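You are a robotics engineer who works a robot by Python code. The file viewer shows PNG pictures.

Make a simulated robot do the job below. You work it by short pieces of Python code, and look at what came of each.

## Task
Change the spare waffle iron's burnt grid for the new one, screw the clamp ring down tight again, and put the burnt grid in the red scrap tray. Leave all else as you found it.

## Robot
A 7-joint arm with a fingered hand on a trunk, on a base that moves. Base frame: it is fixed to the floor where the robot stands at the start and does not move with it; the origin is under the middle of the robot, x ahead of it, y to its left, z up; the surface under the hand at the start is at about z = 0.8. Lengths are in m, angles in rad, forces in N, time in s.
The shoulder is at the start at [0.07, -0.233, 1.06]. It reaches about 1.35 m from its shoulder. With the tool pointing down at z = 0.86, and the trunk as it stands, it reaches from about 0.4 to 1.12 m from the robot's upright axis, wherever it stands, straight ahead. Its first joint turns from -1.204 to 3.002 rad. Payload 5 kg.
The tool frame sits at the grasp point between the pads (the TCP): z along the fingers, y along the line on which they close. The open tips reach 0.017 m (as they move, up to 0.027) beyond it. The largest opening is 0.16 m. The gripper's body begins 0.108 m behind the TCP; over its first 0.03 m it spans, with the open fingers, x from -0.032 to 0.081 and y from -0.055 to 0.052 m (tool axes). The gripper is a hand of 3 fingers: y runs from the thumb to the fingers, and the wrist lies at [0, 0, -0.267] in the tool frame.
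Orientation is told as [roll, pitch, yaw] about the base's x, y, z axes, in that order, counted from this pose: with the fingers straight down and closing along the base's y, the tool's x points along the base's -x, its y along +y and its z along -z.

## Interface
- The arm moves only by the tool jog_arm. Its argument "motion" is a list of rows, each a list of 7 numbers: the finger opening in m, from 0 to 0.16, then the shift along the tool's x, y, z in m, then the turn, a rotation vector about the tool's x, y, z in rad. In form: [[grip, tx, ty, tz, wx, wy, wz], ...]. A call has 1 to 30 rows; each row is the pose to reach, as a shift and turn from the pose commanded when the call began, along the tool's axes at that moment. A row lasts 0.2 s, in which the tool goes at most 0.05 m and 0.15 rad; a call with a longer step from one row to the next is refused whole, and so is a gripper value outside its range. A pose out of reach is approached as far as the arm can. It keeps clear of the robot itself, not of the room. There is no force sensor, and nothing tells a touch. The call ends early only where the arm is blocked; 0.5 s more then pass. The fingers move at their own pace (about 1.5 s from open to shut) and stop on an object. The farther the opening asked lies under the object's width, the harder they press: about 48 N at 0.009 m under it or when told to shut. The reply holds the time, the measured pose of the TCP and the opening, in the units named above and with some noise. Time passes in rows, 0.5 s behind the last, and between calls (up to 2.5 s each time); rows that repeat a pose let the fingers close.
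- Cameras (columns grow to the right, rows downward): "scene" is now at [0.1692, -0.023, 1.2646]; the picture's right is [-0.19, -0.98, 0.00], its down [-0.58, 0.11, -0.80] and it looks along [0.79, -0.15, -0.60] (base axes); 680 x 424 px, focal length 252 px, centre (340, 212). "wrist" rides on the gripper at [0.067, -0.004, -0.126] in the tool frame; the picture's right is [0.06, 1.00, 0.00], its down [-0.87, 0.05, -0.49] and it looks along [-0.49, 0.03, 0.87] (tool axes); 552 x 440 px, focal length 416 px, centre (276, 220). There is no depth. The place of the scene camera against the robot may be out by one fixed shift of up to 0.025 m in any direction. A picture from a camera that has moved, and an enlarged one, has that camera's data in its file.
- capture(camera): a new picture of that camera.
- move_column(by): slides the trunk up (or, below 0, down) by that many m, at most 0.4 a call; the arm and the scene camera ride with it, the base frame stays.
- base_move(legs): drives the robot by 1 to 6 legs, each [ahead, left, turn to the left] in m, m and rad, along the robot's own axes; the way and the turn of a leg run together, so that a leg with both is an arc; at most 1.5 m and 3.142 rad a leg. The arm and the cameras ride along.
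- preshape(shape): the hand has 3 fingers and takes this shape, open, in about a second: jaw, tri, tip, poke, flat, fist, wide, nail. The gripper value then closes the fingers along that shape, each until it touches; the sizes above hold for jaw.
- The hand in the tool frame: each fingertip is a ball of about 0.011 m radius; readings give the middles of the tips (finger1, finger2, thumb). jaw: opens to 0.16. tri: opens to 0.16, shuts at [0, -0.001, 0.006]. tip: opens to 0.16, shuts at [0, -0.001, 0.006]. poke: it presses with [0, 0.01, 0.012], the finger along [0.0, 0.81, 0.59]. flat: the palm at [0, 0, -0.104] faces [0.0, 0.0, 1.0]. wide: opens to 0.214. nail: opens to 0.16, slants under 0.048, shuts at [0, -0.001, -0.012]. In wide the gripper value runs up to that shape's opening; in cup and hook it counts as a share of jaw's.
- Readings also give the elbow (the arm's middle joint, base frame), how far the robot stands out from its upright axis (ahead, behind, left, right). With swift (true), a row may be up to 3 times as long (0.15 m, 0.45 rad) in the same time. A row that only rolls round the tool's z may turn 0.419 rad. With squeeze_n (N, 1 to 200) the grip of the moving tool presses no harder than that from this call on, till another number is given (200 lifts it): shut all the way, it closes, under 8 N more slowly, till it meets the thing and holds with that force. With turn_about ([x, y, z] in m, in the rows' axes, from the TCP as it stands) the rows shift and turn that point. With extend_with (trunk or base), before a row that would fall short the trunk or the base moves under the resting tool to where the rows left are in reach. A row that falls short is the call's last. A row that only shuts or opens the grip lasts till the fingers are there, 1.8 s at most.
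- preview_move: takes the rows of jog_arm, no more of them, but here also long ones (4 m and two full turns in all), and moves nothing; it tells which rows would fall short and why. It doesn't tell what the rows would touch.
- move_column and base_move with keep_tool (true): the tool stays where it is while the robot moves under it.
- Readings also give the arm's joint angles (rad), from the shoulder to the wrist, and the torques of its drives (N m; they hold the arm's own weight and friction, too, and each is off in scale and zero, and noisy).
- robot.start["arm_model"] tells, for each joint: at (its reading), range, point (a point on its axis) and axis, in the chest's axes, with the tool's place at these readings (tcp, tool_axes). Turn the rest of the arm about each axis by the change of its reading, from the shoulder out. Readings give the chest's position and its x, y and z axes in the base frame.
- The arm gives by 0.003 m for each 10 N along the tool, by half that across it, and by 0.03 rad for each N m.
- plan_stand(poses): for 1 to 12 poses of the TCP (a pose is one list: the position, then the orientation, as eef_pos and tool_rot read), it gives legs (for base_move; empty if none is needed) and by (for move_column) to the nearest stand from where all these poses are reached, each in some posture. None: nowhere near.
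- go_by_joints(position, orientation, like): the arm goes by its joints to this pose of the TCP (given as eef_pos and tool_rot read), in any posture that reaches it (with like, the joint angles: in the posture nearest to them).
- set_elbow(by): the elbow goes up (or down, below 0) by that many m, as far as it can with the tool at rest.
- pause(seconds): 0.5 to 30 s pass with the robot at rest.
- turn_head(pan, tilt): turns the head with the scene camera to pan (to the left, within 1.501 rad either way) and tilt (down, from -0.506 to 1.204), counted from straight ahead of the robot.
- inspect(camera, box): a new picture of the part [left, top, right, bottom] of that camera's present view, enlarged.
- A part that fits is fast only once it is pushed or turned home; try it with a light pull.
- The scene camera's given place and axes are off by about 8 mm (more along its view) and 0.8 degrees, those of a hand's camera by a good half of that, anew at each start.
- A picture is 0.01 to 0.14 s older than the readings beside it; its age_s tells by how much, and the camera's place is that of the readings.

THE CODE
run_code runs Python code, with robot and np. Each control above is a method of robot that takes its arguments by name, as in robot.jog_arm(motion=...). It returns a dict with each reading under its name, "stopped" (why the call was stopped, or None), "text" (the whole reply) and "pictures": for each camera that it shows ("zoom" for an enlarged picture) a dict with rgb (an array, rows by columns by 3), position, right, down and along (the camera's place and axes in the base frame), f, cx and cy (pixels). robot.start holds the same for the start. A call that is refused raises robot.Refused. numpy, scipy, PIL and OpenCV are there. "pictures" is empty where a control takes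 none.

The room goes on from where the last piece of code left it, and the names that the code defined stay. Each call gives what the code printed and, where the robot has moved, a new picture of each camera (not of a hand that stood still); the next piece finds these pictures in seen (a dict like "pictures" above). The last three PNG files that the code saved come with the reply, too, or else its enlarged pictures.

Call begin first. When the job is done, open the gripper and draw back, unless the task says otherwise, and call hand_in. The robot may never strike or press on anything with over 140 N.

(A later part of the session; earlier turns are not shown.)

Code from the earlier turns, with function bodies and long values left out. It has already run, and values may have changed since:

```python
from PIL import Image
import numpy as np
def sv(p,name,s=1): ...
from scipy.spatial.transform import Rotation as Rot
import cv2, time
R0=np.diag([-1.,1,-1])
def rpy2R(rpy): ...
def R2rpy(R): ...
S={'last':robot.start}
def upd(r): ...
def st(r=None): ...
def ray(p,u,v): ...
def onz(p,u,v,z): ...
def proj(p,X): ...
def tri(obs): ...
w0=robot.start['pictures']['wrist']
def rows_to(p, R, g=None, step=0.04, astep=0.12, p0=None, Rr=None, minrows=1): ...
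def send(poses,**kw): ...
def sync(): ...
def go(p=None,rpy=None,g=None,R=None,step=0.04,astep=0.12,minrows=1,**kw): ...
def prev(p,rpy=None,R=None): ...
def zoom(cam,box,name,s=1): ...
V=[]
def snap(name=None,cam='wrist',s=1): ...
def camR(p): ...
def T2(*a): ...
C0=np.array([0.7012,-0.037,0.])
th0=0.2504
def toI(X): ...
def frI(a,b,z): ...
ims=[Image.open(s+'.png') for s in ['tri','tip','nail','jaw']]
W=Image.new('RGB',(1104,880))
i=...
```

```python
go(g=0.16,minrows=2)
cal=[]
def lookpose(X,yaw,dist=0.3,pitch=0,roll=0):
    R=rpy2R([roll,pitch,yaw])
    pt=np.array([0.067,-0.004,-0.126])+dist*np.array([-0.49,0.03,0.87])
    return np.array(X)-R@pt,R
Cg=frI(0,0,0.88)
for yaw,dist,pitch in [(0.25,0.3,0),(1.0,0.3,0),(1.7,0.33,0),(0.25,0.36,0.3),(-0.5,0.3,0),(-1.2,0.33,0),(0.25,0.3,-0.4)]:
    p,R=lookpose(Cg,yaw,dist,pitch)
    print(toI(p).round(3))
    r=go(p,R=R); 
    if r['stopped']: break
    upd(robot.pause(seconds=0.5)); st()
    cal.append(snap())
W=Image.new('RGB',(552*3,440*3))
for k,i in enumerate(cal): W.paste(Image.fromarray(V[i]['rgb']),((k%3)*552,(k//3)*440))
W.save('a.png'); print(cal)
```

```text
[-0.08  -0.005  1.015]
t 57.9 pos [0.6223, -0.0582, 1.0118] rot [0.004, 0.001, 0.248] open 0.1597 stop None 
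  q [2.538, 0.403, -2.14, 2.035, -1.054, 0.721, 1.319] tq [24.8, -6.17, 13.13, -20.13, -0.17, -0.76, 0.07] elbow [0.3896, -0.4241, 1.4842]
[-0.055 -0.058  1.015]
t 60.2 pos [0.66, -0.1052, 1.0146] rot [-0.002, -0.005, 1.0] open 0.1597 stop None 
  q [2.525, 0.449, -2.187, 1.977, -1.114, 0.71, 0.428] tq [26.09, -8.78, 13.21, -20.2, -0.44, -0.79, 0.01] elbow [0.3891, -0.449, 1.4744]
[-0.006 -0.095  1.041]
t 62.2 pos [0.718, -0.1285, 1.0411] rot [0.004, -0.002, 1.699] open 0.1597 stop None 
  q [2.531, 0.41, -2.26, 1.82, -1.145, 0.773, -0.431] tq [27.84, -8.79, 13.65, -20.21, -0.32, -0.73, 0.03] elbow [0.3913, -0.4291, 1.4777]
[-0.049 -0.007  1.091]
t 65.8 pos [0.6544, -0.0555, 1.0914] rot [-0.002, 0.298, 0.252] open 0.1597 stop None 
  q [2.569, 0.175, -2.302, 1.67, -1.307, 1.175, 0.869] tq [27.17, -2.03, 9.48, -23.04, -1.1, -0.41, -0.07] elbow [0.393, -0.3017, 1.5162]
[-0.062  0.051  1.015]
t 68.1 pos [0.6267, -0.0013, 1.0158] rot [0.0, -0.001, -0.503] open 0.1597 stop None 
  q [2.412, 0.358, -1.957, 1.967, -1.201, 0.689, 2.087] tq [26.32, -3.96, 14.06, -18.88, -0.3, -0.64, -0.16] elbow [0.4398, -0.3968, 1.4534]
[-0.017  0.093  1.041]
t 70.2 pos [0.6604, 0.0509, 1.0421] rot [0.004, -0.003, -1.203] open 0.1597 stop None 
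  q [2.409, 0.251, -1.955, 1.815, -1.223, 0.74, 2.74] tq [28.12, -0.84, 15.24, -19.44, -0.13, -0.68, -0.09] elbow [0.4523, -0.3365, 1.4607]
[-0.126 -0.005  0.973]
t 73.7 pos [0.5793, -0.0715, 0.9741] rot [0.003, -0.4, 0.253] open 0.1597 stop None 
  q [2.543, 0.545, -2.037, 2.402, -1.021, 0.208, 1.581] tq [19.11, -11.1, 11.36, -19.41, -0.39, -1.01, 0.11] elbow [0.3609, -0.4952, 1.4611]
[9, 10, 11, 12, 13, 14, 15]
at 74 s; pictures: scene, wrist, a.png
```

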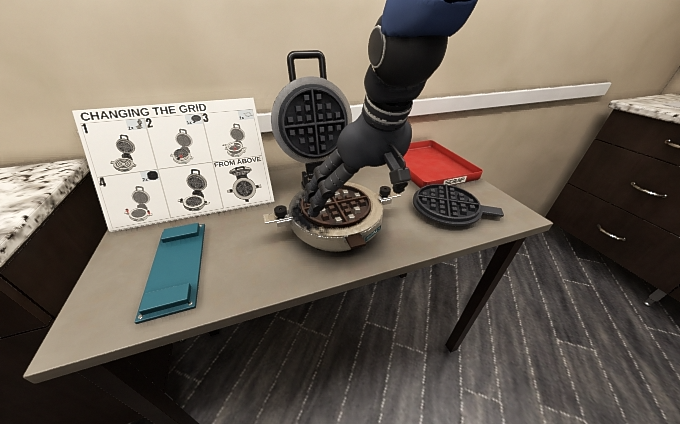

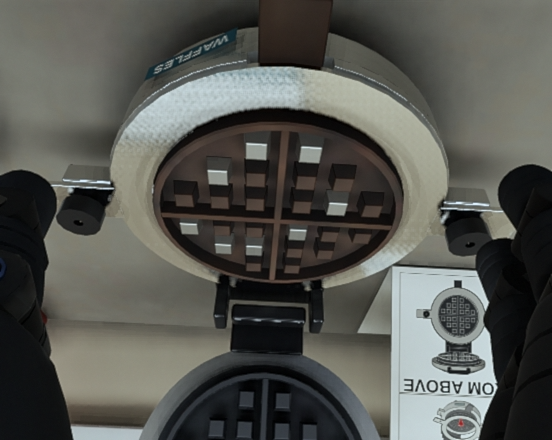

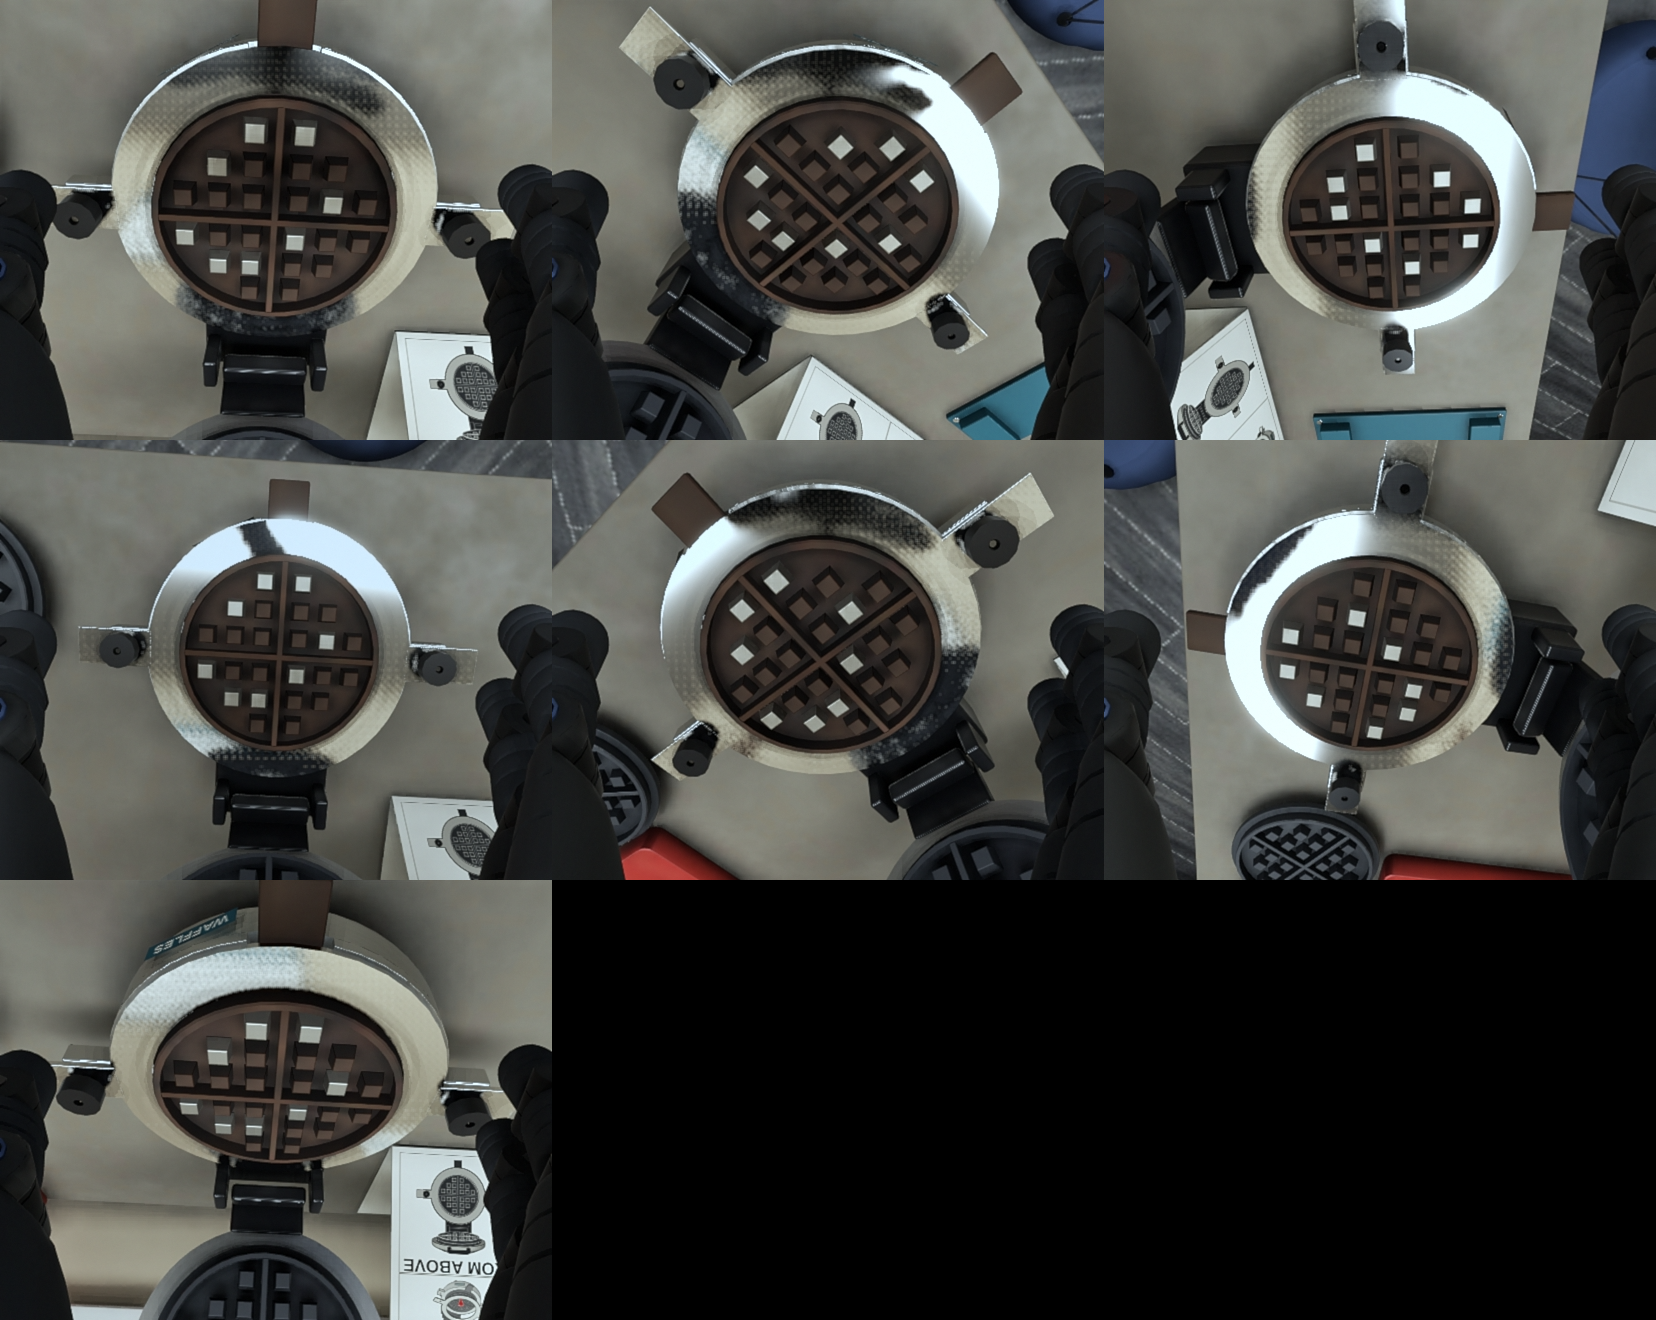

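```python
from scipy.optimize import least_squares
from scipy import ndimage as ndi
pegs2=[(277,234),(345,221),(245,295),(425,312),(395,381),(240,409),(301,442),(347,435)]
pegs3=[(727,223),(801,209),(680,285),(858,303),(808,373),(644,402),(698,435),(745,427)]
P0=[T2((2,)+a,(3,)+b)[0] for a,b in zip(pegs2,pegs3)]
obs=[]
for i in [2,3]+cal:
    g=V[i]['rgb'][:,:,1].astype(float)
    for k,X in enumerate(P0):
        u,v=proj(V[i],X); u0,v0=int(u)-20,int(v)-20
        sub=g[v0:v0+41,u0:u0+41]
        m=sub>(sub[12:29,12:29].max()*0.8)
        lab,n=ndi.label(m)
        best=None
        for j in range(1,n+1):
            a=(lab==j); 
            if a.sum()<60 or a.sum()>600: continue
            cy,cx=ndi.center_of_mass(a); d=np.hypot(cx+u0-u,cy+v0-v)
            if best is None or d<best[0]: best=(d,cx+u0+0.5,cy+v0+0.5)
        if best and best[0]<12: obs.append((i,k,best[1],best[2]))
print(len(obs))
def campose(p,mode,x):
    if mode=='cam': Rc=camR(p); o=np.array(p['position'])
    else:
        Rn=R0.T@camR(w0); on=np.array([0.067,-0.004,-0.126])
        pt,Rt=(p['eef'],p['Rt']) if mode=='eef' else p['cmd']
        Rc=Rt@Rn; o=pt+Rt@on
    return o+Rc@x[:3],Rc@Rot.from_rotvec(x[3:6]).as_matrix()
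def fit(mode,obs,P0):
    def f(x):
        P=x[6:].reshape(-1,3); out=[]
        cp={i:campose(V[i],mode,x) for i in set(o[0] for o in obs)}
        for i,k,u,v in obs:
            o,Rc=cp[i]; d=Rc.T@(P[k]-o); out+=[V[i]['cx']+V[i]['f']*d[0]/d[2]-u,V[i]['cy']+V[i]['f']*d[1]/d[2]-v]
        return np.array(out)
    s=least_squares(f,np.r_[np.zeros(6),np.ravel(P0)],x_scale=0.01)
    res=s.fun.reshape(-1,2)
    print(mode,'rms',np.sqrt((res**2).mean()).round(2),s.x[:6].round(4),s.x[6:].reshape(-1,3).mean(0).round(4), s.x[6:].reshape(-1,3)[:,2].round(4))
    for i in sorted(set(o[0] for o in obs)):
        print('   ',i,res[[o[0]==i for o in obs]].mean(0).round(1),end='')
    print()
    return s.x
X={m:fit(m,obs,P0) for m in ['cam','eef','cmd']}
```

```text
35
cam rms 0.22 [-0.0011  0.0007 -0.0066  0.0247  0.0009 -0.007 ] [ 0.6844 -0.0533  0.8811] [0.8814 0.8816 0.8814 0.8817 0.8814 0.8812 0.8797 0.8808]
    2 [ 0. -0.]    3 [0. 0.]    9 [-0.  0.]    12 [-0. -0.]    13 [-0. -0.]
eef rms 0.25 [ 0.0011 -0.0027 -0.0103  0.0122 -0.0041  0.0004] [ 0.6848 -0.0523  0.8825] [0.8822 0.8823 0.8826 0.8831 0.8829 0.8833 0.8813 0.8823]
    2 [-0.1 -0. ]    3 [-0.1  0. ]    9 [-0.2  0. ]    12 [0.3 0. ]    13 [ 0. -0.]
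cmd rms 1.22 [ 0.0025 -0.0035 -0.0128 -0.0013  0.0001 -0.0126] [ 0.6873 -0.0511  0.8898] [0.8871 0.8871 0.8881 0.8888 0.8898 0.8901 0.8931 0.8938]
    2 [0.8 0.3]    3 [ 1.  -0.2]    9 [ 2.  -0.1]    12 [-2.5 -0.2]    13 [-0.4  0.1]
at 74 s; pictures: none, as the robot has not moved
```

```python
def cproj(p,Xw,mode,x):
    o,Rc=campose(p,mode,x); d=(np.array(Xw)-o)@Rc
    return np.array([p['cx']+p['f']*d[...,0]/d[...,2],p['cy']+p['f']*d[...,1]/d[...,2]]).T
def match(i,uv,rad=12):
    g=V[i]['rgb'][:,:,1].astype(float); out=[]
    m=ndi.binary_opening(g>125,iterations=1)
    lab,n=ndi.label(m); bl=[]
    for j in range(1,n+1):
        a=(lab==j)
        if 80<a.sum()<450:
            cy,cx=ndi.center_of_mass(a); bl.append((cx+.5,cy+.5))
    bl=np.array(bl)
    # best common shift
    best=None
    for b in bl:
        sh=b-uv[0]
        if np.linalg.norm(sh)>40: continue
        d=np.linalg.norm((uv+sh)[:,None]-bl[None],axis=2).min(1); sc=np.minimum(d,8).sum()
        if best is None or sc<best[0]: best=(sc,sh)
    for k,q in enumerate(uv+best[1]):
        d=np.linalg.norm(bl-q,axis=1); j=d.argmin()
        if d[j]<6:
            u,v=bl[j]; u0,v0=int(u)-16,int(v)-16; sub=g[v0:v0+33,u0:u0+33]
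            top=np.median(sub[14:19,14:19]); lab2,_=ndi.label(sub>top*0.85); a=lab2==lab2[16,16]
            if a.sum()<600:
                cy,cx=ndi.center_of_mass(a); out.append((i,k,cx+u0+.5,cy+v0+.5))
    print(i,best[1].round(1),len(out))
    return out
obs=[]
for i in [2,3]+cal:
    obs+=match(i,cproj(V[i],X['eef'][6:].reshape(-1,3),'eef',X['eef']))
X={m:fit(m,obs,P0) for m in ['cam','eef','cmd']}
```

```text
2 [-0.1  0.2] 8
3 [0.3 0.1] 8
9 [0. 0.] 8
10 [ 0.2 -0.1] 8
11 [-0. -1.] 8
12 [-0.5  0.1] 8
13 [-0.3  0.2] 8
14 [0.8 0.9] 8
15 [-0.1 -2.9] 8
cam rms 0.52 [-0.0001  0.0006 -0.0096  0.02   -0.0008 -0.0068] [ 0.6845 -0.0527  0.8846] [0.8849 0.8848 0.8848 0.8846 0.8845 0.8846 0.8844 0.8844]
    2 [0.2 0.1]    3 [0.2 0.1]    9 [0.2 1.1]    10 [-0.6 -0.9]    11 [-0.1  0.1]    12 [ 0.1 -0.7]    13 [0.1 0.5]    14 [-0.8  0.1]    15 [ 0.7 -0.4]
eef rms 0.44 [ 0.0006 -0.0043 -0.0069  0.0113 -0.0045  0.0003] [ 0.6852 -0.0528  0.879 ] [0.8789 0.8789 0.879  0.8792 0.8792 0.879  0.879  0.879 ]
    2 [-0.1 -0.2]    3 [-0.1 -0.1]    9 [-0.1 -0.3]    10 [-0.2 -0.6]    11 [0.5 0.3]    12 [0.1 0.9]    13 [0.5 0.2]    14 [-0.3 -0.7]    15 [-0.4  0.6]
cmd rms 1.43 [-0.0004 -0.0081 -0.0043  0.0021 -0.0001 -0.0128] [ 0.6872 -0.0546  0.8769] [0.8764 0.8764 0.8767 0.8769 0.8771 0.8773 0.8773 0.8772]
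    2 [ 1.  -0.3]    3 [ 0.5 -0.9]    9 [ 2.8 -3. ]    10 [-0.6 -0. ]    11 [-0.   0.3]    12 [-3.   1.9]    13 [-0.5  0.5]    14 [0.3 0.3]    15 [-0.6  1.4]
at 74 s; pictures: none, as the robot has not moved
```

```python
XC=X['eef'][:6].copy()
def fixcam(p):
    o,Rc=campose(p,'eef',XC); q=dict(p); q['position']=o; q['right'],q['down'],q['along']=Rc.T; return q
def T(*a,s=1):
    Xw,res=tri([(fixcam(V[i]),u/s,v/s) for i,u,v in a]); return Xw.round(4),res
def Z(i,u,v,z,s=1): return onz(fixcam(V[i]),u/s,v/s,z)
def overlay(i,pts=(),polys=(),s=2,name='a.png',box=None,save=True):
    p=fixcam(V[i]) if V[i]['cam']=='wrist' else fixs(V[i])
    im=cv2.resize(np.ascontiguousarray(p['rgb']).astype(np.uint8),None,fx=s,fy=s,interpolation=cv2.INTER_CUBIC)
    for Xw in pts:
        u,v=proj(p,Xw)*s-.5; cv2.drawMarker(im,(int(round(u)),int(round(v))),(255,0,0),cv2.MARKER_CROSS,9,1)
    for P in polys:
        uv=proj(p,np.array(P))*s-.5; cv2.polylines(im,[np.round(uv*16).astype(np.int32)],True,(0,255,0),1,cv2.LINE_AA,4)
    if box is not None: im=im[int(box[1]*s):int(box[3]*s),int(box[0]*s):int(box[2]*s)]
    if save: Image.fromarray(im).save(name)
    return im
def circ(c,r,n=72,R=np.eye(3)):
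    t=np.linspace(0,2*np.pi,n,endpoint=False); return np.array(c)+np.c_[r*np.cos(t),r*np.sin(t),0*t]@R.T
def ball(i,c,r=0.011):
    o=fixcam(V[i])['position']; d=c-o; d/=np.linalg.norm(d); a=np.cross(d,[1,0,0.3]); a/=np.linalg.norm(a)
    return circ(c,r,R=np.c_[a,np.cross(d,a),d])
tips=np.array([[0.015,0.0241,0.0061],[-0.015,0.0242,0.006],[0.0,-0.0256,0.0048]])
p=V[8]; overlay(8,polys=[ball(8,p['eef']+p['Rt']@t) for t in tips],s=3,box=(140,120,440,340))
o,Rc=campose(p,'eef',XC); print('cam in tool',p['Rt'].T@(o-p['eef']))
print('nutL',T((2,635/2,317/2),(9,469,241),(10,952-552,334),(12,439,670-440),(13,993-552,544-440),(14,1405-1104,489-440),(15,470,1125-880)))
print('nutR',T((3,493/2,408/2),(4,969/2,441/2),(9,73,221),(10,679-552,84),(11,1382-1104,47),(12,117,651-440),(13,689-552,760-440),(15,78,1103-880)))
```

```text
cam in tool [ 0.07420309 -0.00380435 -0.12992703]
nutL (array([0.6568, 0.0952, 0.8914]), [array([ 0.4, -0.2]), array([-0.6, -1. ]), array([-0. ,  1.2]), array([0.5, 0.3]), array([1.2, 0.5]), array([-1.3,  0.6]), array([-1.3, -0.8])])
nutR (array([ 0.7238, -0.1711,  0.8917]), [array([-0.1,  0.2]), array([-1.1, -0.6]), array([ 0.9, -1.3]), array([ 0.6, -0.5]), array([1.3, 1.1]), array([-0.1,  0.1]), array([1.3, 3. ]), array([-0.1,  0.1])])
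at 74 s; pictures: a.png
```

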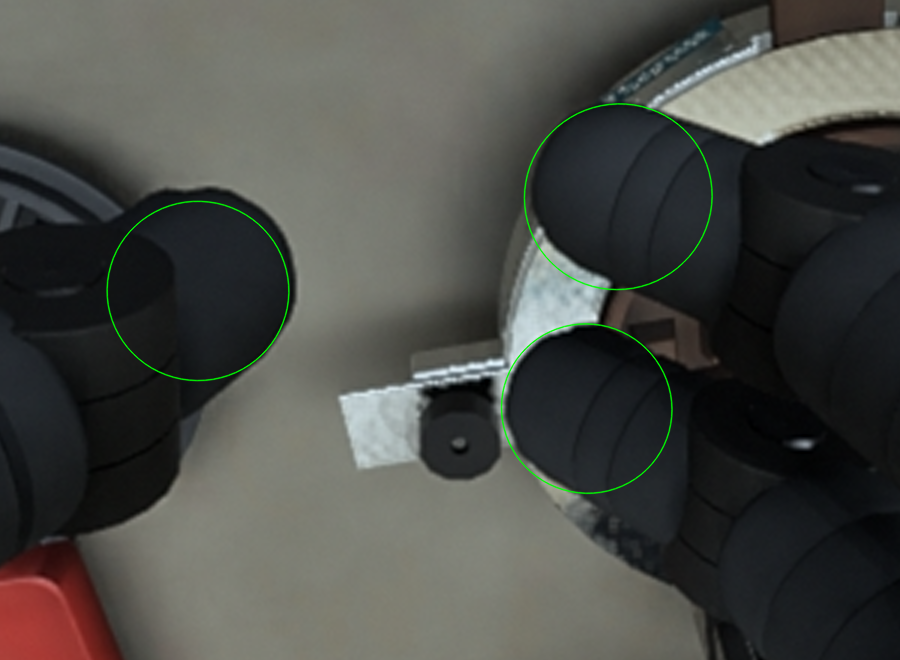

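```python
NL=np.array([0.6568,0.0952,0.8915]); NR=np.array([0.7238,-0.1711,0.8915])
C0=(NL+NR)/2*[1,1,0]; th0=np.arctan2(NR[0]-NL[0],NL[1]-NR[1]); print(C0,th0,np.linalg.norm(NL-NR)/2)
def zsnap(box,name=None,cam='wrist',s=1):
    r=robot.inspect(camera=cam,box=box); p=dict(r['pictures']['zoom']); p['cam']=cam
    rr=S['last']; p['eef']=np.array(rr['eef_pos']); p['Rt']=rpy2R(rr['tool_rot']); p['cmd']=(S['p'].copy(),S['R'].copy()); p['q']=rr['joint angles']
    V.append(p)
    if name: sv(p,name,s)
    return len(V)-1
def mosaic(ids,name='a.png',cols=2,s=1):
    ims=[Image.fromarray(V[i]['rgb']) if isinstance(i,(int,np.integer)) else Image.fromarray(i) for i in ids]
    w=max(m.width for m in ims);h=max(m.height for m in ims)
    W=Image.new('RGB',(w*cols,h*((len(ims)+cols-1)//cols)))
    for k,m in enumerate(ims): W.paste(m,((k%cols)*w,(k//cols)*h))
    if s!=1: W=W.resize((int(W.width*s),int(W.height*s)),Image.LANCZOS)
    W.save(name)
def still():
    return upd(robot.pause(seconds=0.5))
ids=[]
go(S['p']+[0,0,0.08])
Tc=np.array([0.62,0.31,0.81])
for Xw,yaw,dist,pitch in [(Tc,0.0,0.42,0.1),(Tc,1.0,0.42,0.0)]:
    p,R=lookpose(Xw,yaw,dist,pitch); print(p)
    go(p,R=R); still(); st(); ids.append(snap())
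print(ids); sv(V[ids[0]],'a.png',2); sv(V[ids[1]],'b.png',2)
```

```text
[ 0.6903  -0.03795  0.     ] 0.24648016349998525 0.13729957210421304
[0.50579354 0.3014     1.06206088]
t 77.7 pos [0.5031, 0.3022, 1.0644] rot [0.001, 0.096, 0.0] open 0.1597 stop None 
  q [2.471, -0.106, -1.782, 1.679, -1.056, 0.937, 1.936] tq [22.9, 13.47, 11.79, -23.11, -0.04, -0.59, -0.02] elbow [0.42, -0.138, 1.4919]
[0.55224269 0.18855723 1.0494    ]
t 80.5 pos [0.5506, 0.1911, 1.0497] rot [-0.002, -0.003, 1.0] open 0.1597 stop None 
  q [2.608, 0.03, -2.002, 1.874, -0.827, 0.864, 0.955] tq [22.31, 7.89, 9.08, -23.77, -0.48, -0.48, 0.06] elbow [0.3699, -0.2179, 1.5366]
[16, 17]
at 80 s; pictures: scene, wrist, a.png, b.png
```

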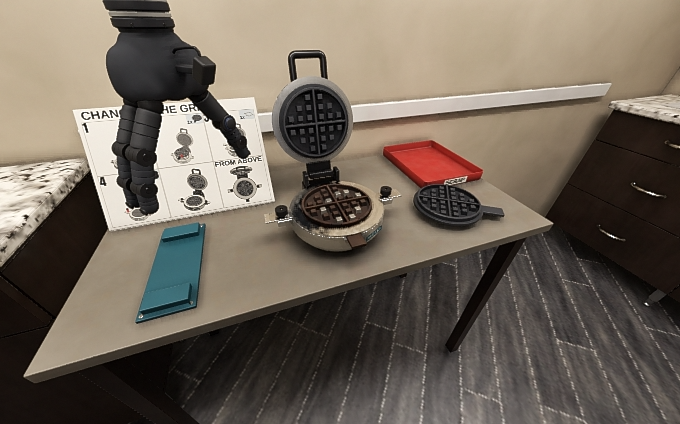

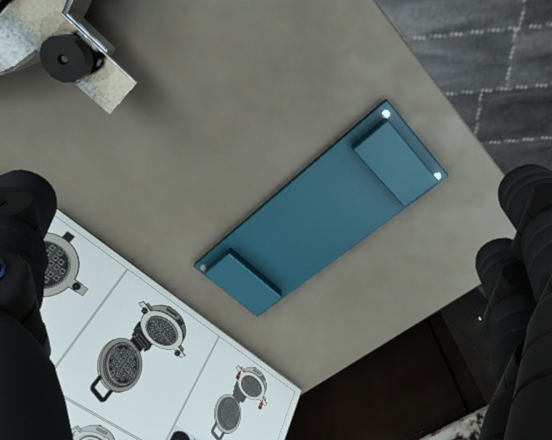

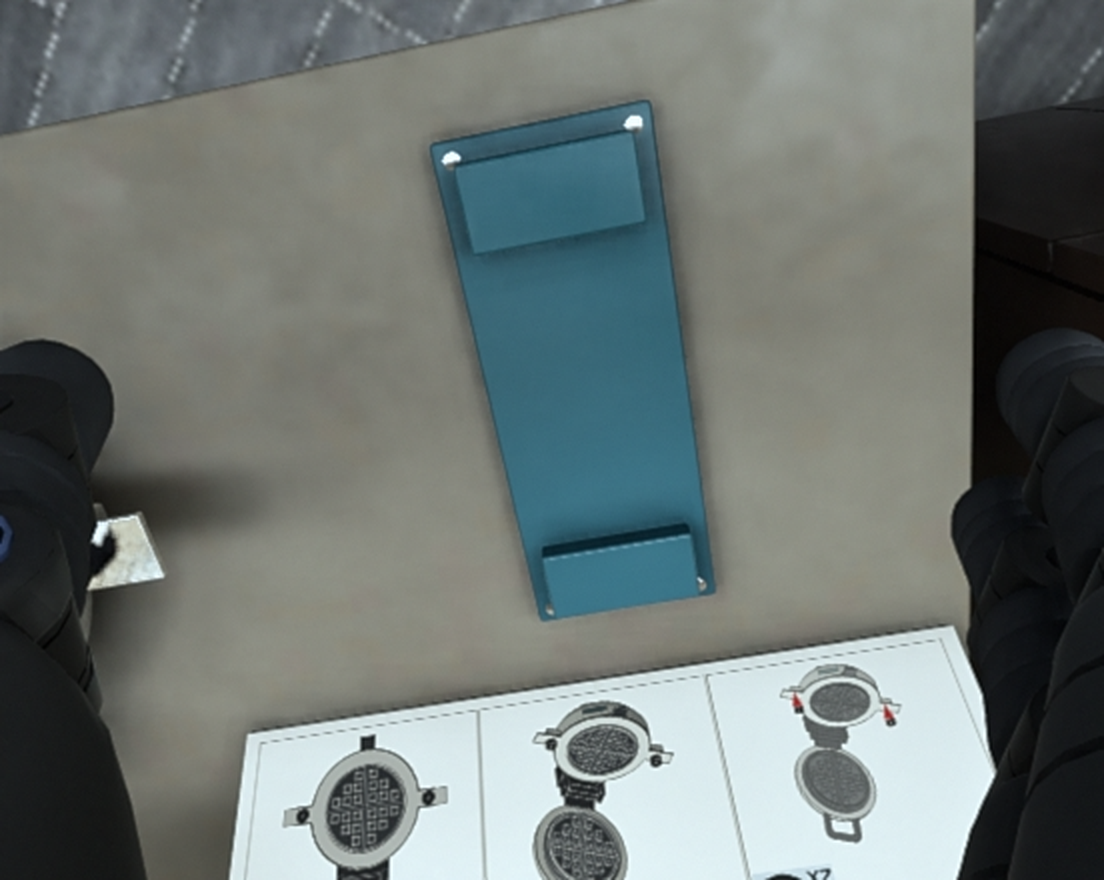

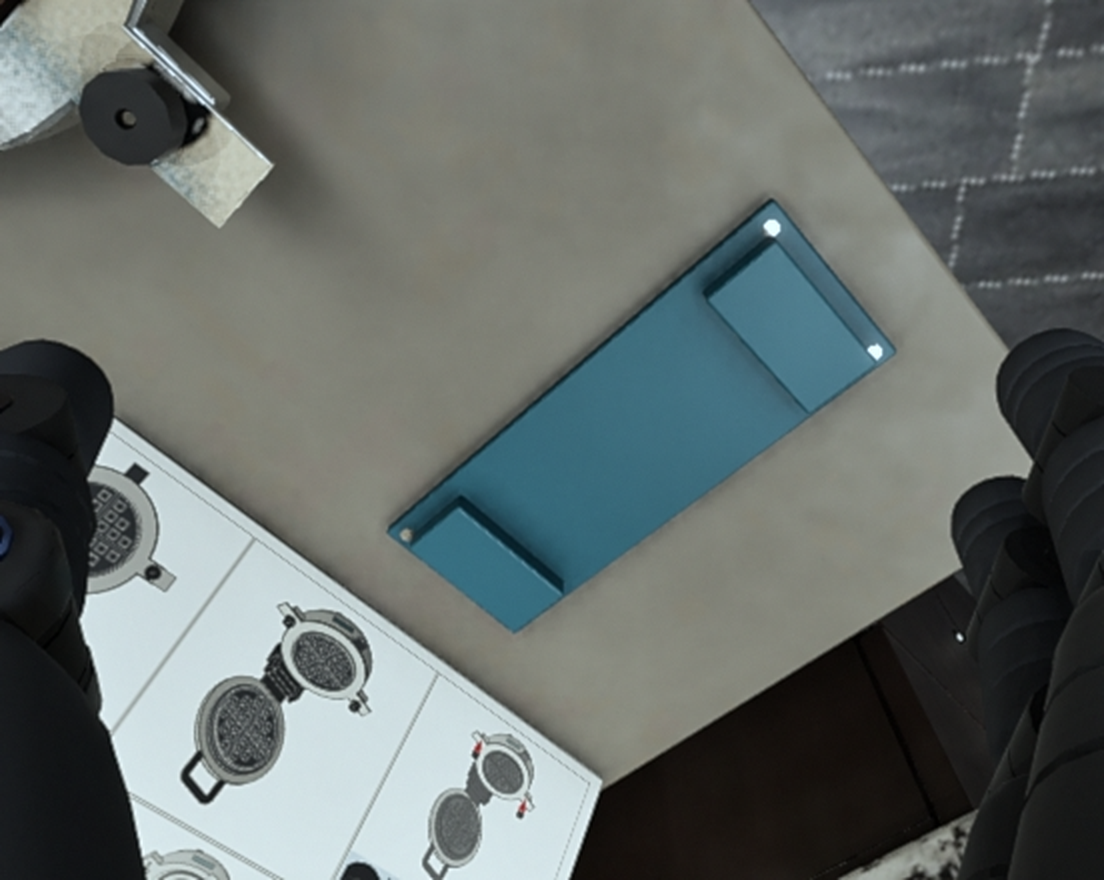

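```python
def TI(n,*a,s=1):
    Xw,res=T(*a,s=s); print(n,Xw,'I:',toI(Xw).round(4),np.abs(res).max()); return Xw
TI('screw1',(16,451,159),(17,772,228),s=2)
TI('screw2',(16,634,122),(17,875,352),s=2)
TI('screw3',(16,550,608),(17,406,535),s=2)
TI('padA1',(16,456,167),(17,778,244),s=2)
TI('padA2',(16,474,253),(17,707,297),s=2)
TI('padA3',(16,645,221),(17,808,411),s=2)
TI('padB1',(16,544,559),(17,461,506),s=2)
TI('padB2',(16,690,534),(17,563,593),s=2)
TI('padB3',(16,698,594),(17,514,632),s=2)
TI('card',(16,953,626),(17,602,781),s=2)
TI('earL1',(16,143,513),(17,273,166),(13,(1030-552)*2,(473-440)*2),(2,715,256),s=2)
TI('earL2',(16,164,577),(17,220,227),(13,(1054-552)*2,(513-440)*2),(2,720,321),s=2)
TI('earR1',(3,411,378),(4,874,409),(10,(653-552)*2,7*2),s=2)
TI('earR2',(3,427,434),(4,874,464),(10,(619-552)*2,46*2),s=2)
TI('tab1',(2,218,31),(3,702,16),(10,(992-552)*2,52*2),(12,270*2,(479-440)*2),s=2)
TI('tab2',(2,295,14),(10,(1023-552)*2,91*2),(12,310*2,(481-440)*2),s=2)
print('card L corner',toI(Z(16,247,733,0.8,2)))
print('table edge',toI(Z(16,0,133,0.797,2)),toI(Z(16,640,0,0.797,2)),toI(Z(16,974,100,0.797,2)),toI(Z(4,65,198,0.797,2)))
go([0.55,0.0,1.12],[0,0,0.25]); 
ids=[]
Gn=np.array([0.745,-0.365,0.83])
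for Xw,yaw,dist,pitch in [(Gn+[-0.01,-0.03,0],0.25,0.33,0.25),(Gn+[-0.01,-0.03,0],1.2,0.33,0.0),(Gn+[-0.01,-0.03,0],-0.1,0.33,-0.5)]:
    p,R=lookpose(Xw,yaw,dist,pitch); print(p)
    go(p,R=R); still(); st(); ids.append(snap())
print(ids); sv(V[ids[0]],'a.png',2); sv(V[ids[1]],'b.png',2); sv(V[ids[2]],'c.png',2)
```

```text
screw1 [0.4766 0.2567 0.8108] I: [-0.1353  0.3379  0.8108] 0.9
screw2 [0.4563 0.3366 0.81  ] I: [-0.1355  0.4203  0.81  ] 0.7
screw3 [0.7108 0.3143 0.8129] I: [0.1058 0.3366 0.8129] 0.7
padA1 [0.4784 0.2601 0.8233] I: [-0.1328  0.3407  0.8233] 0.6
padA2 [0.5153 0.2684 0.8202] I: [-0.095   0.3398  0.8202] 0.3
padA3 [0.4964 0.3443 0.8209] I: [-0.0948  0.418   0.8209] 0.3
padB1 [0.6719 0.3086 0.8228] I: [0.0667 0.3406 0.8228] 0.5
padB2 [0.6535 0.3839 0.822 ] I: [0.0672 0.4181 0.822 ] 0.1
padB3 [0.689  0.3924 0.8248] I: [0.1037 0.4177 0.8248] 0.6
card [0.7128 0.5444 0.8079] I: [0.1639 0.5593 0.8079] 0.1
earL1 [0.6297 0.1289 0.875 ] I: [-0.0181  0.1766  0.875 ] 2.5
earL2 [0.6589 0.1359 0.8788] I: [0.012  0.1763 0.8788] 2.3
earR1 [ 0.7172 -0.2126  0.8755] I: [-0.0165 -0.1759  0.8755] 1.5
earR2 [ 0.7479 -0.2056  0.8767] I: [ 0.015  -0.1766  0.8767] 1.0
tab1 [ 0.5508 -0.0907  0.8648] I: [-0.1482 -0.0171  0.8648] 1.6
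tab2 [ 0.5419 -0.058   0.8656] I: [-0.1488  0.0168  0.8656] 1.4
card L corner [0.16879268 0.13404385 0.8       ]
table edge [-0.18462008  0.13711364  0.797     ] [-0.18350765  0.43116321  0.797     ] [-0.11599048  0.57306261  0.797     ] [-0.17869032 -0.57262431  0.797     ]
[ 0.68617388 -0.41355666  1.00952095]
t 85.6 pos [0.6806, -0.4036, 1.0127] rot [0.004, 0.237, 0.248] open 0.1597 stop None 
  q [2.581, 0.597, -2.567, 1.731, -1.454, 0.84, 0.419] tq [26.85, -20.02, 13.01, -18.83, -1.36, -0.54, -0.03] elbow [0.3498, -0.532, 1.4471]
[ 0.70618375 -0.48540201  0.9911    ]
t 88.4 pos [0.7022, -0.4747, 0.994] rot [-0.011, -0.008, 1.2] open 0.1597 stop None 
  q [2.649, 0.817, -2.564, 1.799, -1.335, 0.604, -0.494] tq [24.13, -26.26, 15.25, -17.46, -0.41, -0.6, 0.09] elbow [0.2856, -0.6308, 1.3977]
[ 0.5748695  -0.38486298  0.92597695]
t 91.8 pos [0.5744, -0.3755, 0.9281] rot [0.0, -0.504, -0.072] open 0.1597 stop None 
  q [2.728, 1.136, -2.365, 2.517, -1.288, -0.009, 1.337] tq [11.32, -28.83, 14.67, -15.39, 0.34, -1.33, -0.14] elbow [0.1984, -0.7305, 1.2896]
[18, 19, 20]
at 92 s; pictures: scene, wrist, a.png, b.png, c.png
```

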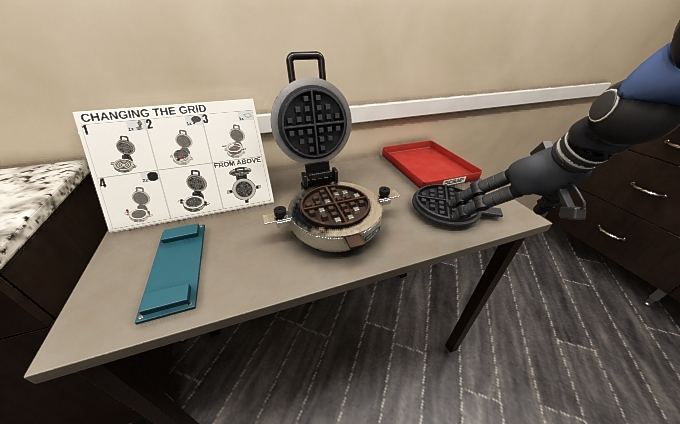

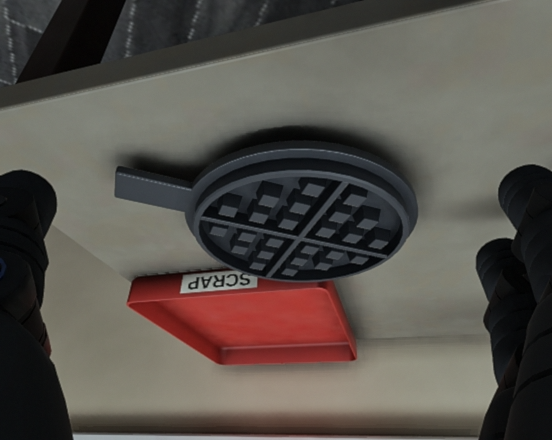

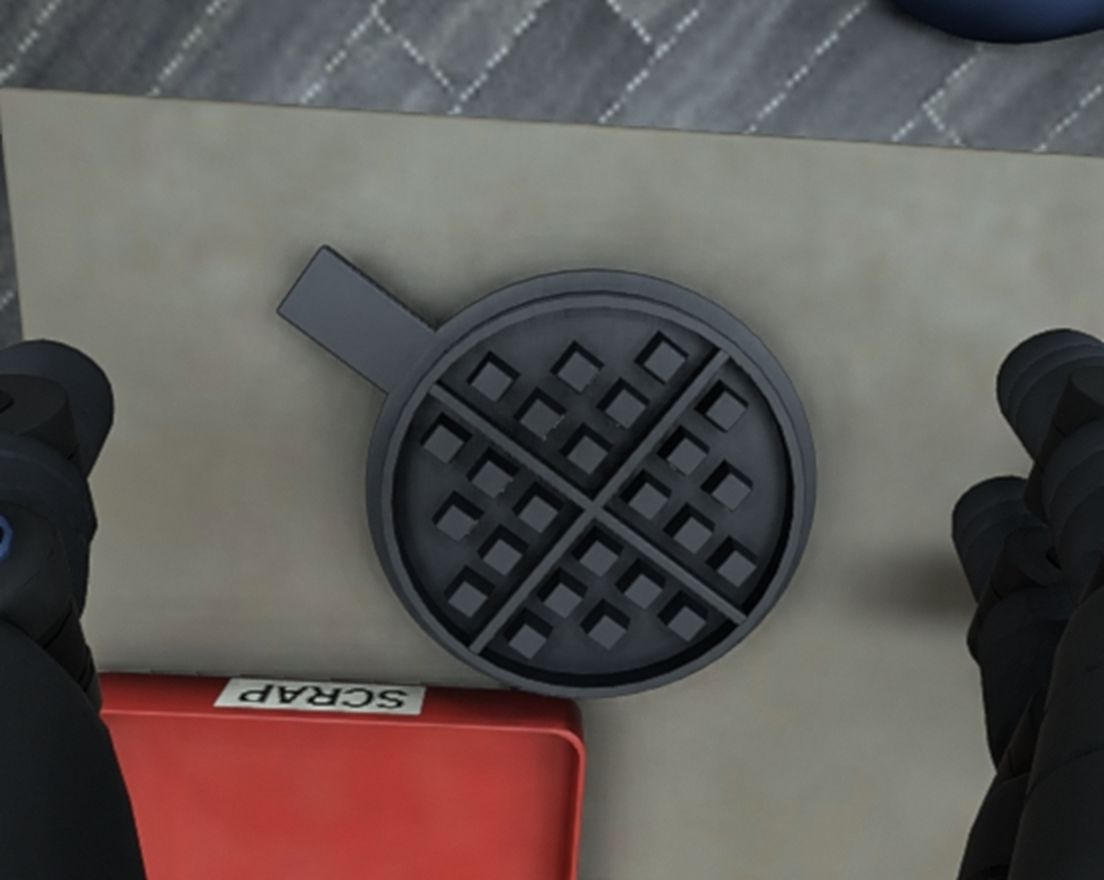

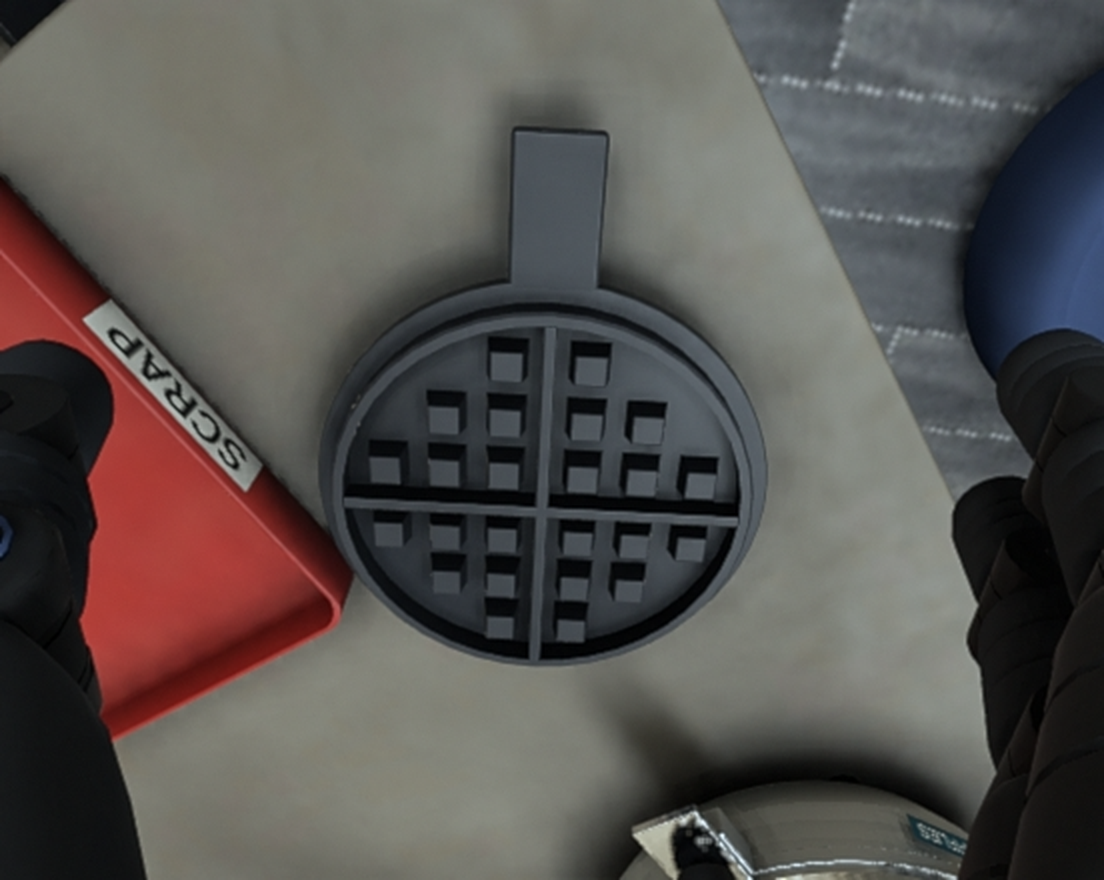

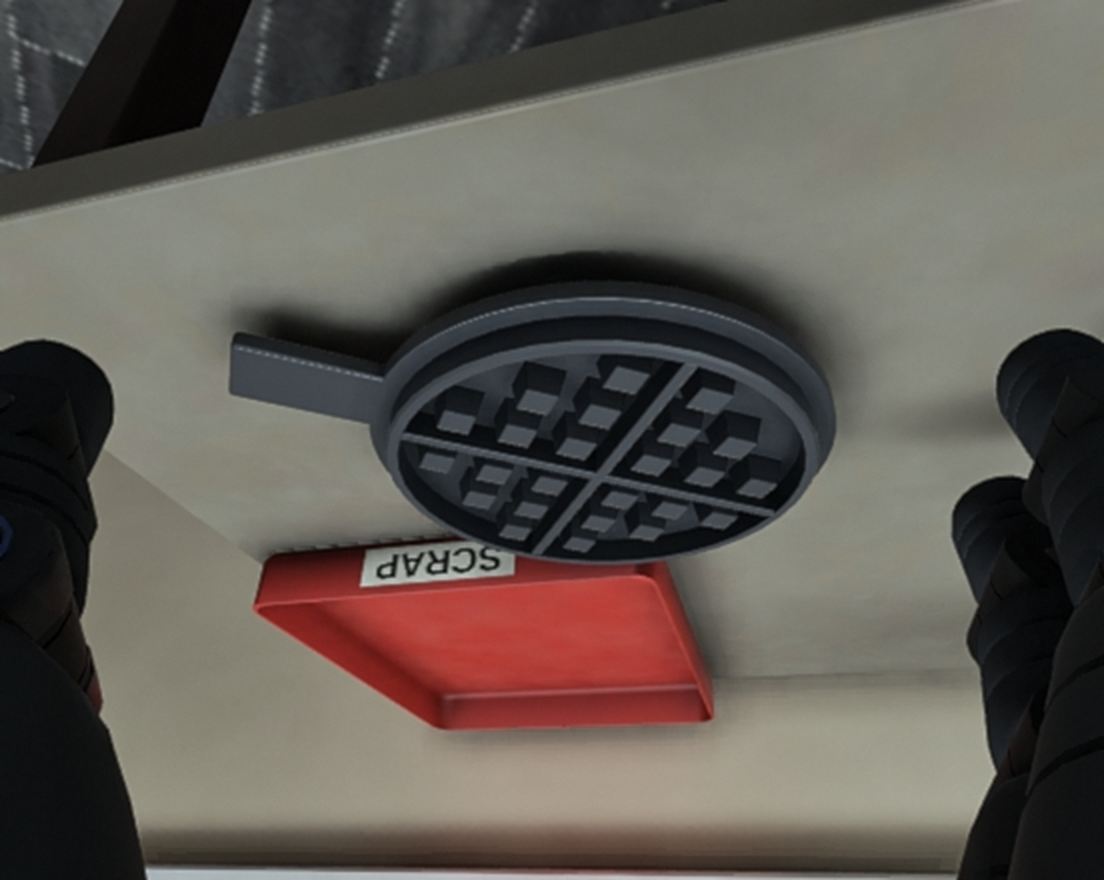

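```python
gc=TI('newc',(18,593,504),(19,541,513),(20,600,477),(4,566,403),s=2)
t1=TI('tabA',(18,325,246),(19,609,134),(20,233,347),(4,324,263),s=2)
t2=TI('tabB',(18,277,311),(19,513,129),(20,230,393),(4,306,315),s=2)
r1=TI('ribend1',(18,432,388),(19,551,326),(20,402,437),s=2)
r2=TI('ribend2',(18,741,617),(19,534,660),(20,773,513),s=2)
r3=TI('ribend3',(18,723,354),(19,738,522),(20,689,366),s=2)
r4=TI('ribend4',(18,474,650),(19,345,502),(20,537,552),s=2)
print(np.linalg.norm(t1-t2),np.linalg.norm(((t1+t2)/2-gc)[:2]),np.arctan2(*(gc-(t1+t2)/2)[[1,0]]),np.arctan2(*(r2-r1)[[1,0]]),np.arctan2(*(r3-r4)[[1,0]])-np.pi/2,np.linalg.norm(r1-r2))
TI('tray1',(18,580,738),(19,338,622),(20,652,576),(4,606,560),s=2)
TI('tray2',(20,255,606),(4,243,614),s=2)
TI('tray3',(20,713,717),(4,662,857),(3,366,839),s=2)
print('tray4',toI(Z(20,440,728,0.833,2)))
print('tray base', toI(Z(20,268,557,0.805,2)))
go([0.55,-0.25,1.10],[0,0,0]); st()
r=upd(robot.move_column(by=-0.36,keep_tool=True)); st(); print(r['chest position'])
sync()
r=upd(robot.turn_head(pan=-0.25,tilt=0.1))
i=snap('a.png',cam='scene',s=1.5); print(V[i]['position'])
```

```text
newc [ 0.7445 -0.363   0.8351] I: [-0.0267 -0.3285  0.8351] 1.5
tabA [ 0.6775 -0.4951  0.8217] I: [-0.124  -0.4402  0.8217] 1.3
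tabB [ 0.7079 -0.5072  0.8204] I: [-0.0974 -0.4594  0.8204] 1.6
ribend1 [ 0.7168 -0.4393  0.8344] I: [-0.0722 -0.3957  0.8344] 0.8
ribend2 [ 0.7743 -0.2859  0.8351] I: [ 0.021  -0.261   0.8351] 1.2
ribend3 [ 0.6693 -0.3342  0.8355] I: [-0.0926 -0.2822  0.8355] 1.3
ribend4 [ 0.8229 -0.391   0.8335] I: [ 0.0425 -0.3747  0.8335] 0.5
0.03274538135371153 0.14754207027149918 1.2120653201765323 1.2121685442850154 1.216599666935454 0.16382399091708152
tray1 [ 0.8523 -0.3324  0.8323] I: [ 0.0853 -0.3251  0.8323] 2.0
tray2 [ 0.9073 -0.5606  0.8323] I: [ 0.0829 -0.5598  0.8323] 0.3
tray3 [ 1.1322 -0.2627  0.8326] I: [ 0.3737 -0.3258  0.8326] 0.7
tray4 [ 0.37455634 -0.56003832  0.833     ]
tray base [ 0.07547708 -0.55287291  0.805     ]
t 93.5 pos [0.5454, -0.2411, 1.102] rot [-0.004, -0.005, 0.026] open 0.1597 stop None 
  q [2.751, 0.716, -2.161, 2.143, -1.377, 0.829, 1.216] tq [16.98, -18.27, 12.39, -22.06, -0.28, -0.65, -0.11] elbow [0.2578, -0.5767, 1.4614]
t 95.9 pos [0.5453, -0.2398, 1.1014] rot [-0.002, -0.005, 0.026] open 0.1597 stop None 
  q [2.916, 0.588, -2.274, 1.96, -1.459, 1.011, 0.993] tq [14.35, -15.81, 10.11, -24.13, -0.15, -0.66, -0.13] elbow [0.2039, -0.5227, 1.4143]
[0.0024, -0.0032, 0.9484]
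[ 0.1765 -0.0361  1.2195]
at 97 s; pictures: scene, wrist, a.png
```

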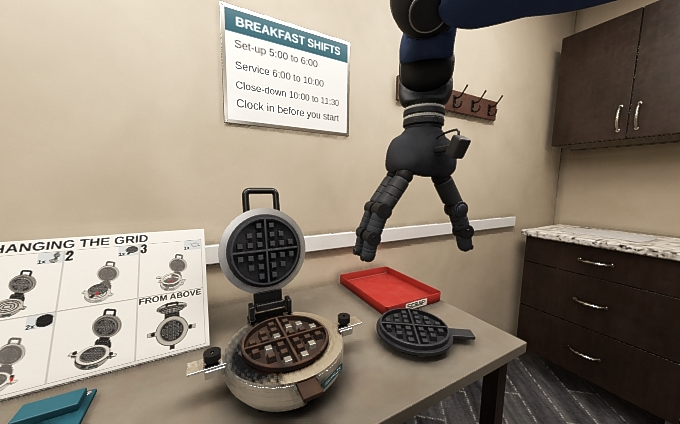

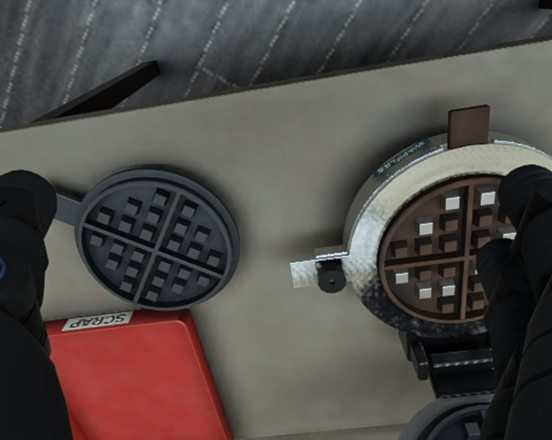

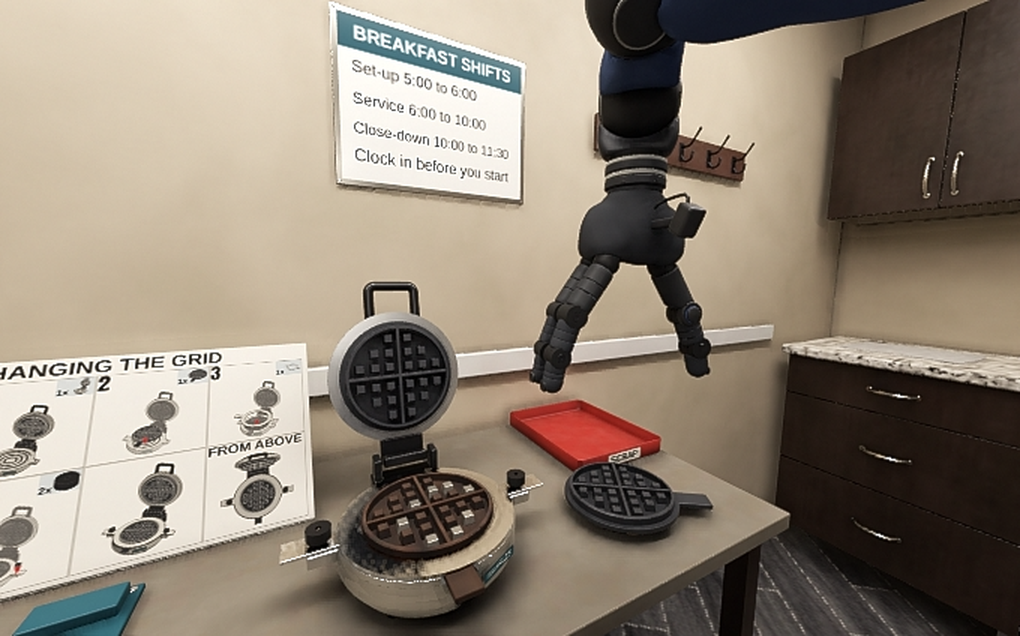

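```python
a=zsnap([180,335,250,385],cam='scene'); b=zsnap([315,300,375,345],cam='scene'); c=zsnap([280,365,350,415],cam='scene'); d=zsnap([410,315,490,365],cam='scene')
mosaic([a,b,c,d],s=1.2); print(a,b,c,d,V[a]['f'],V[a]['rgb'].shape)
def ringpoly(z=0.876,Ro=0.112,Ri=0.084):
    return [circ(frI(0,0,z),Ro),circ(frI(0,0,z),Ri),[frI(a,b,z) for a,b in [(-.015,-.176),(.015,-.176),(.015,.176),(-.015,.176)]]]
overlay(12,polys=ringpoly()+[circ(NL,0.0145),circ(NR,0.0145),circ(frI(0,0,0.879),0.083),[frI(a,b,.865) for a,b in [(-.148,-.017),(-.148,.017),(-.1,.017),(-.1,-.017)]]],s=3,name='b.png',box=(60,20,500,400))
```

```text
22 23 24 25 2138.7 (424, 680, 3)
at 97 s; pictures: a.png, b.png
```

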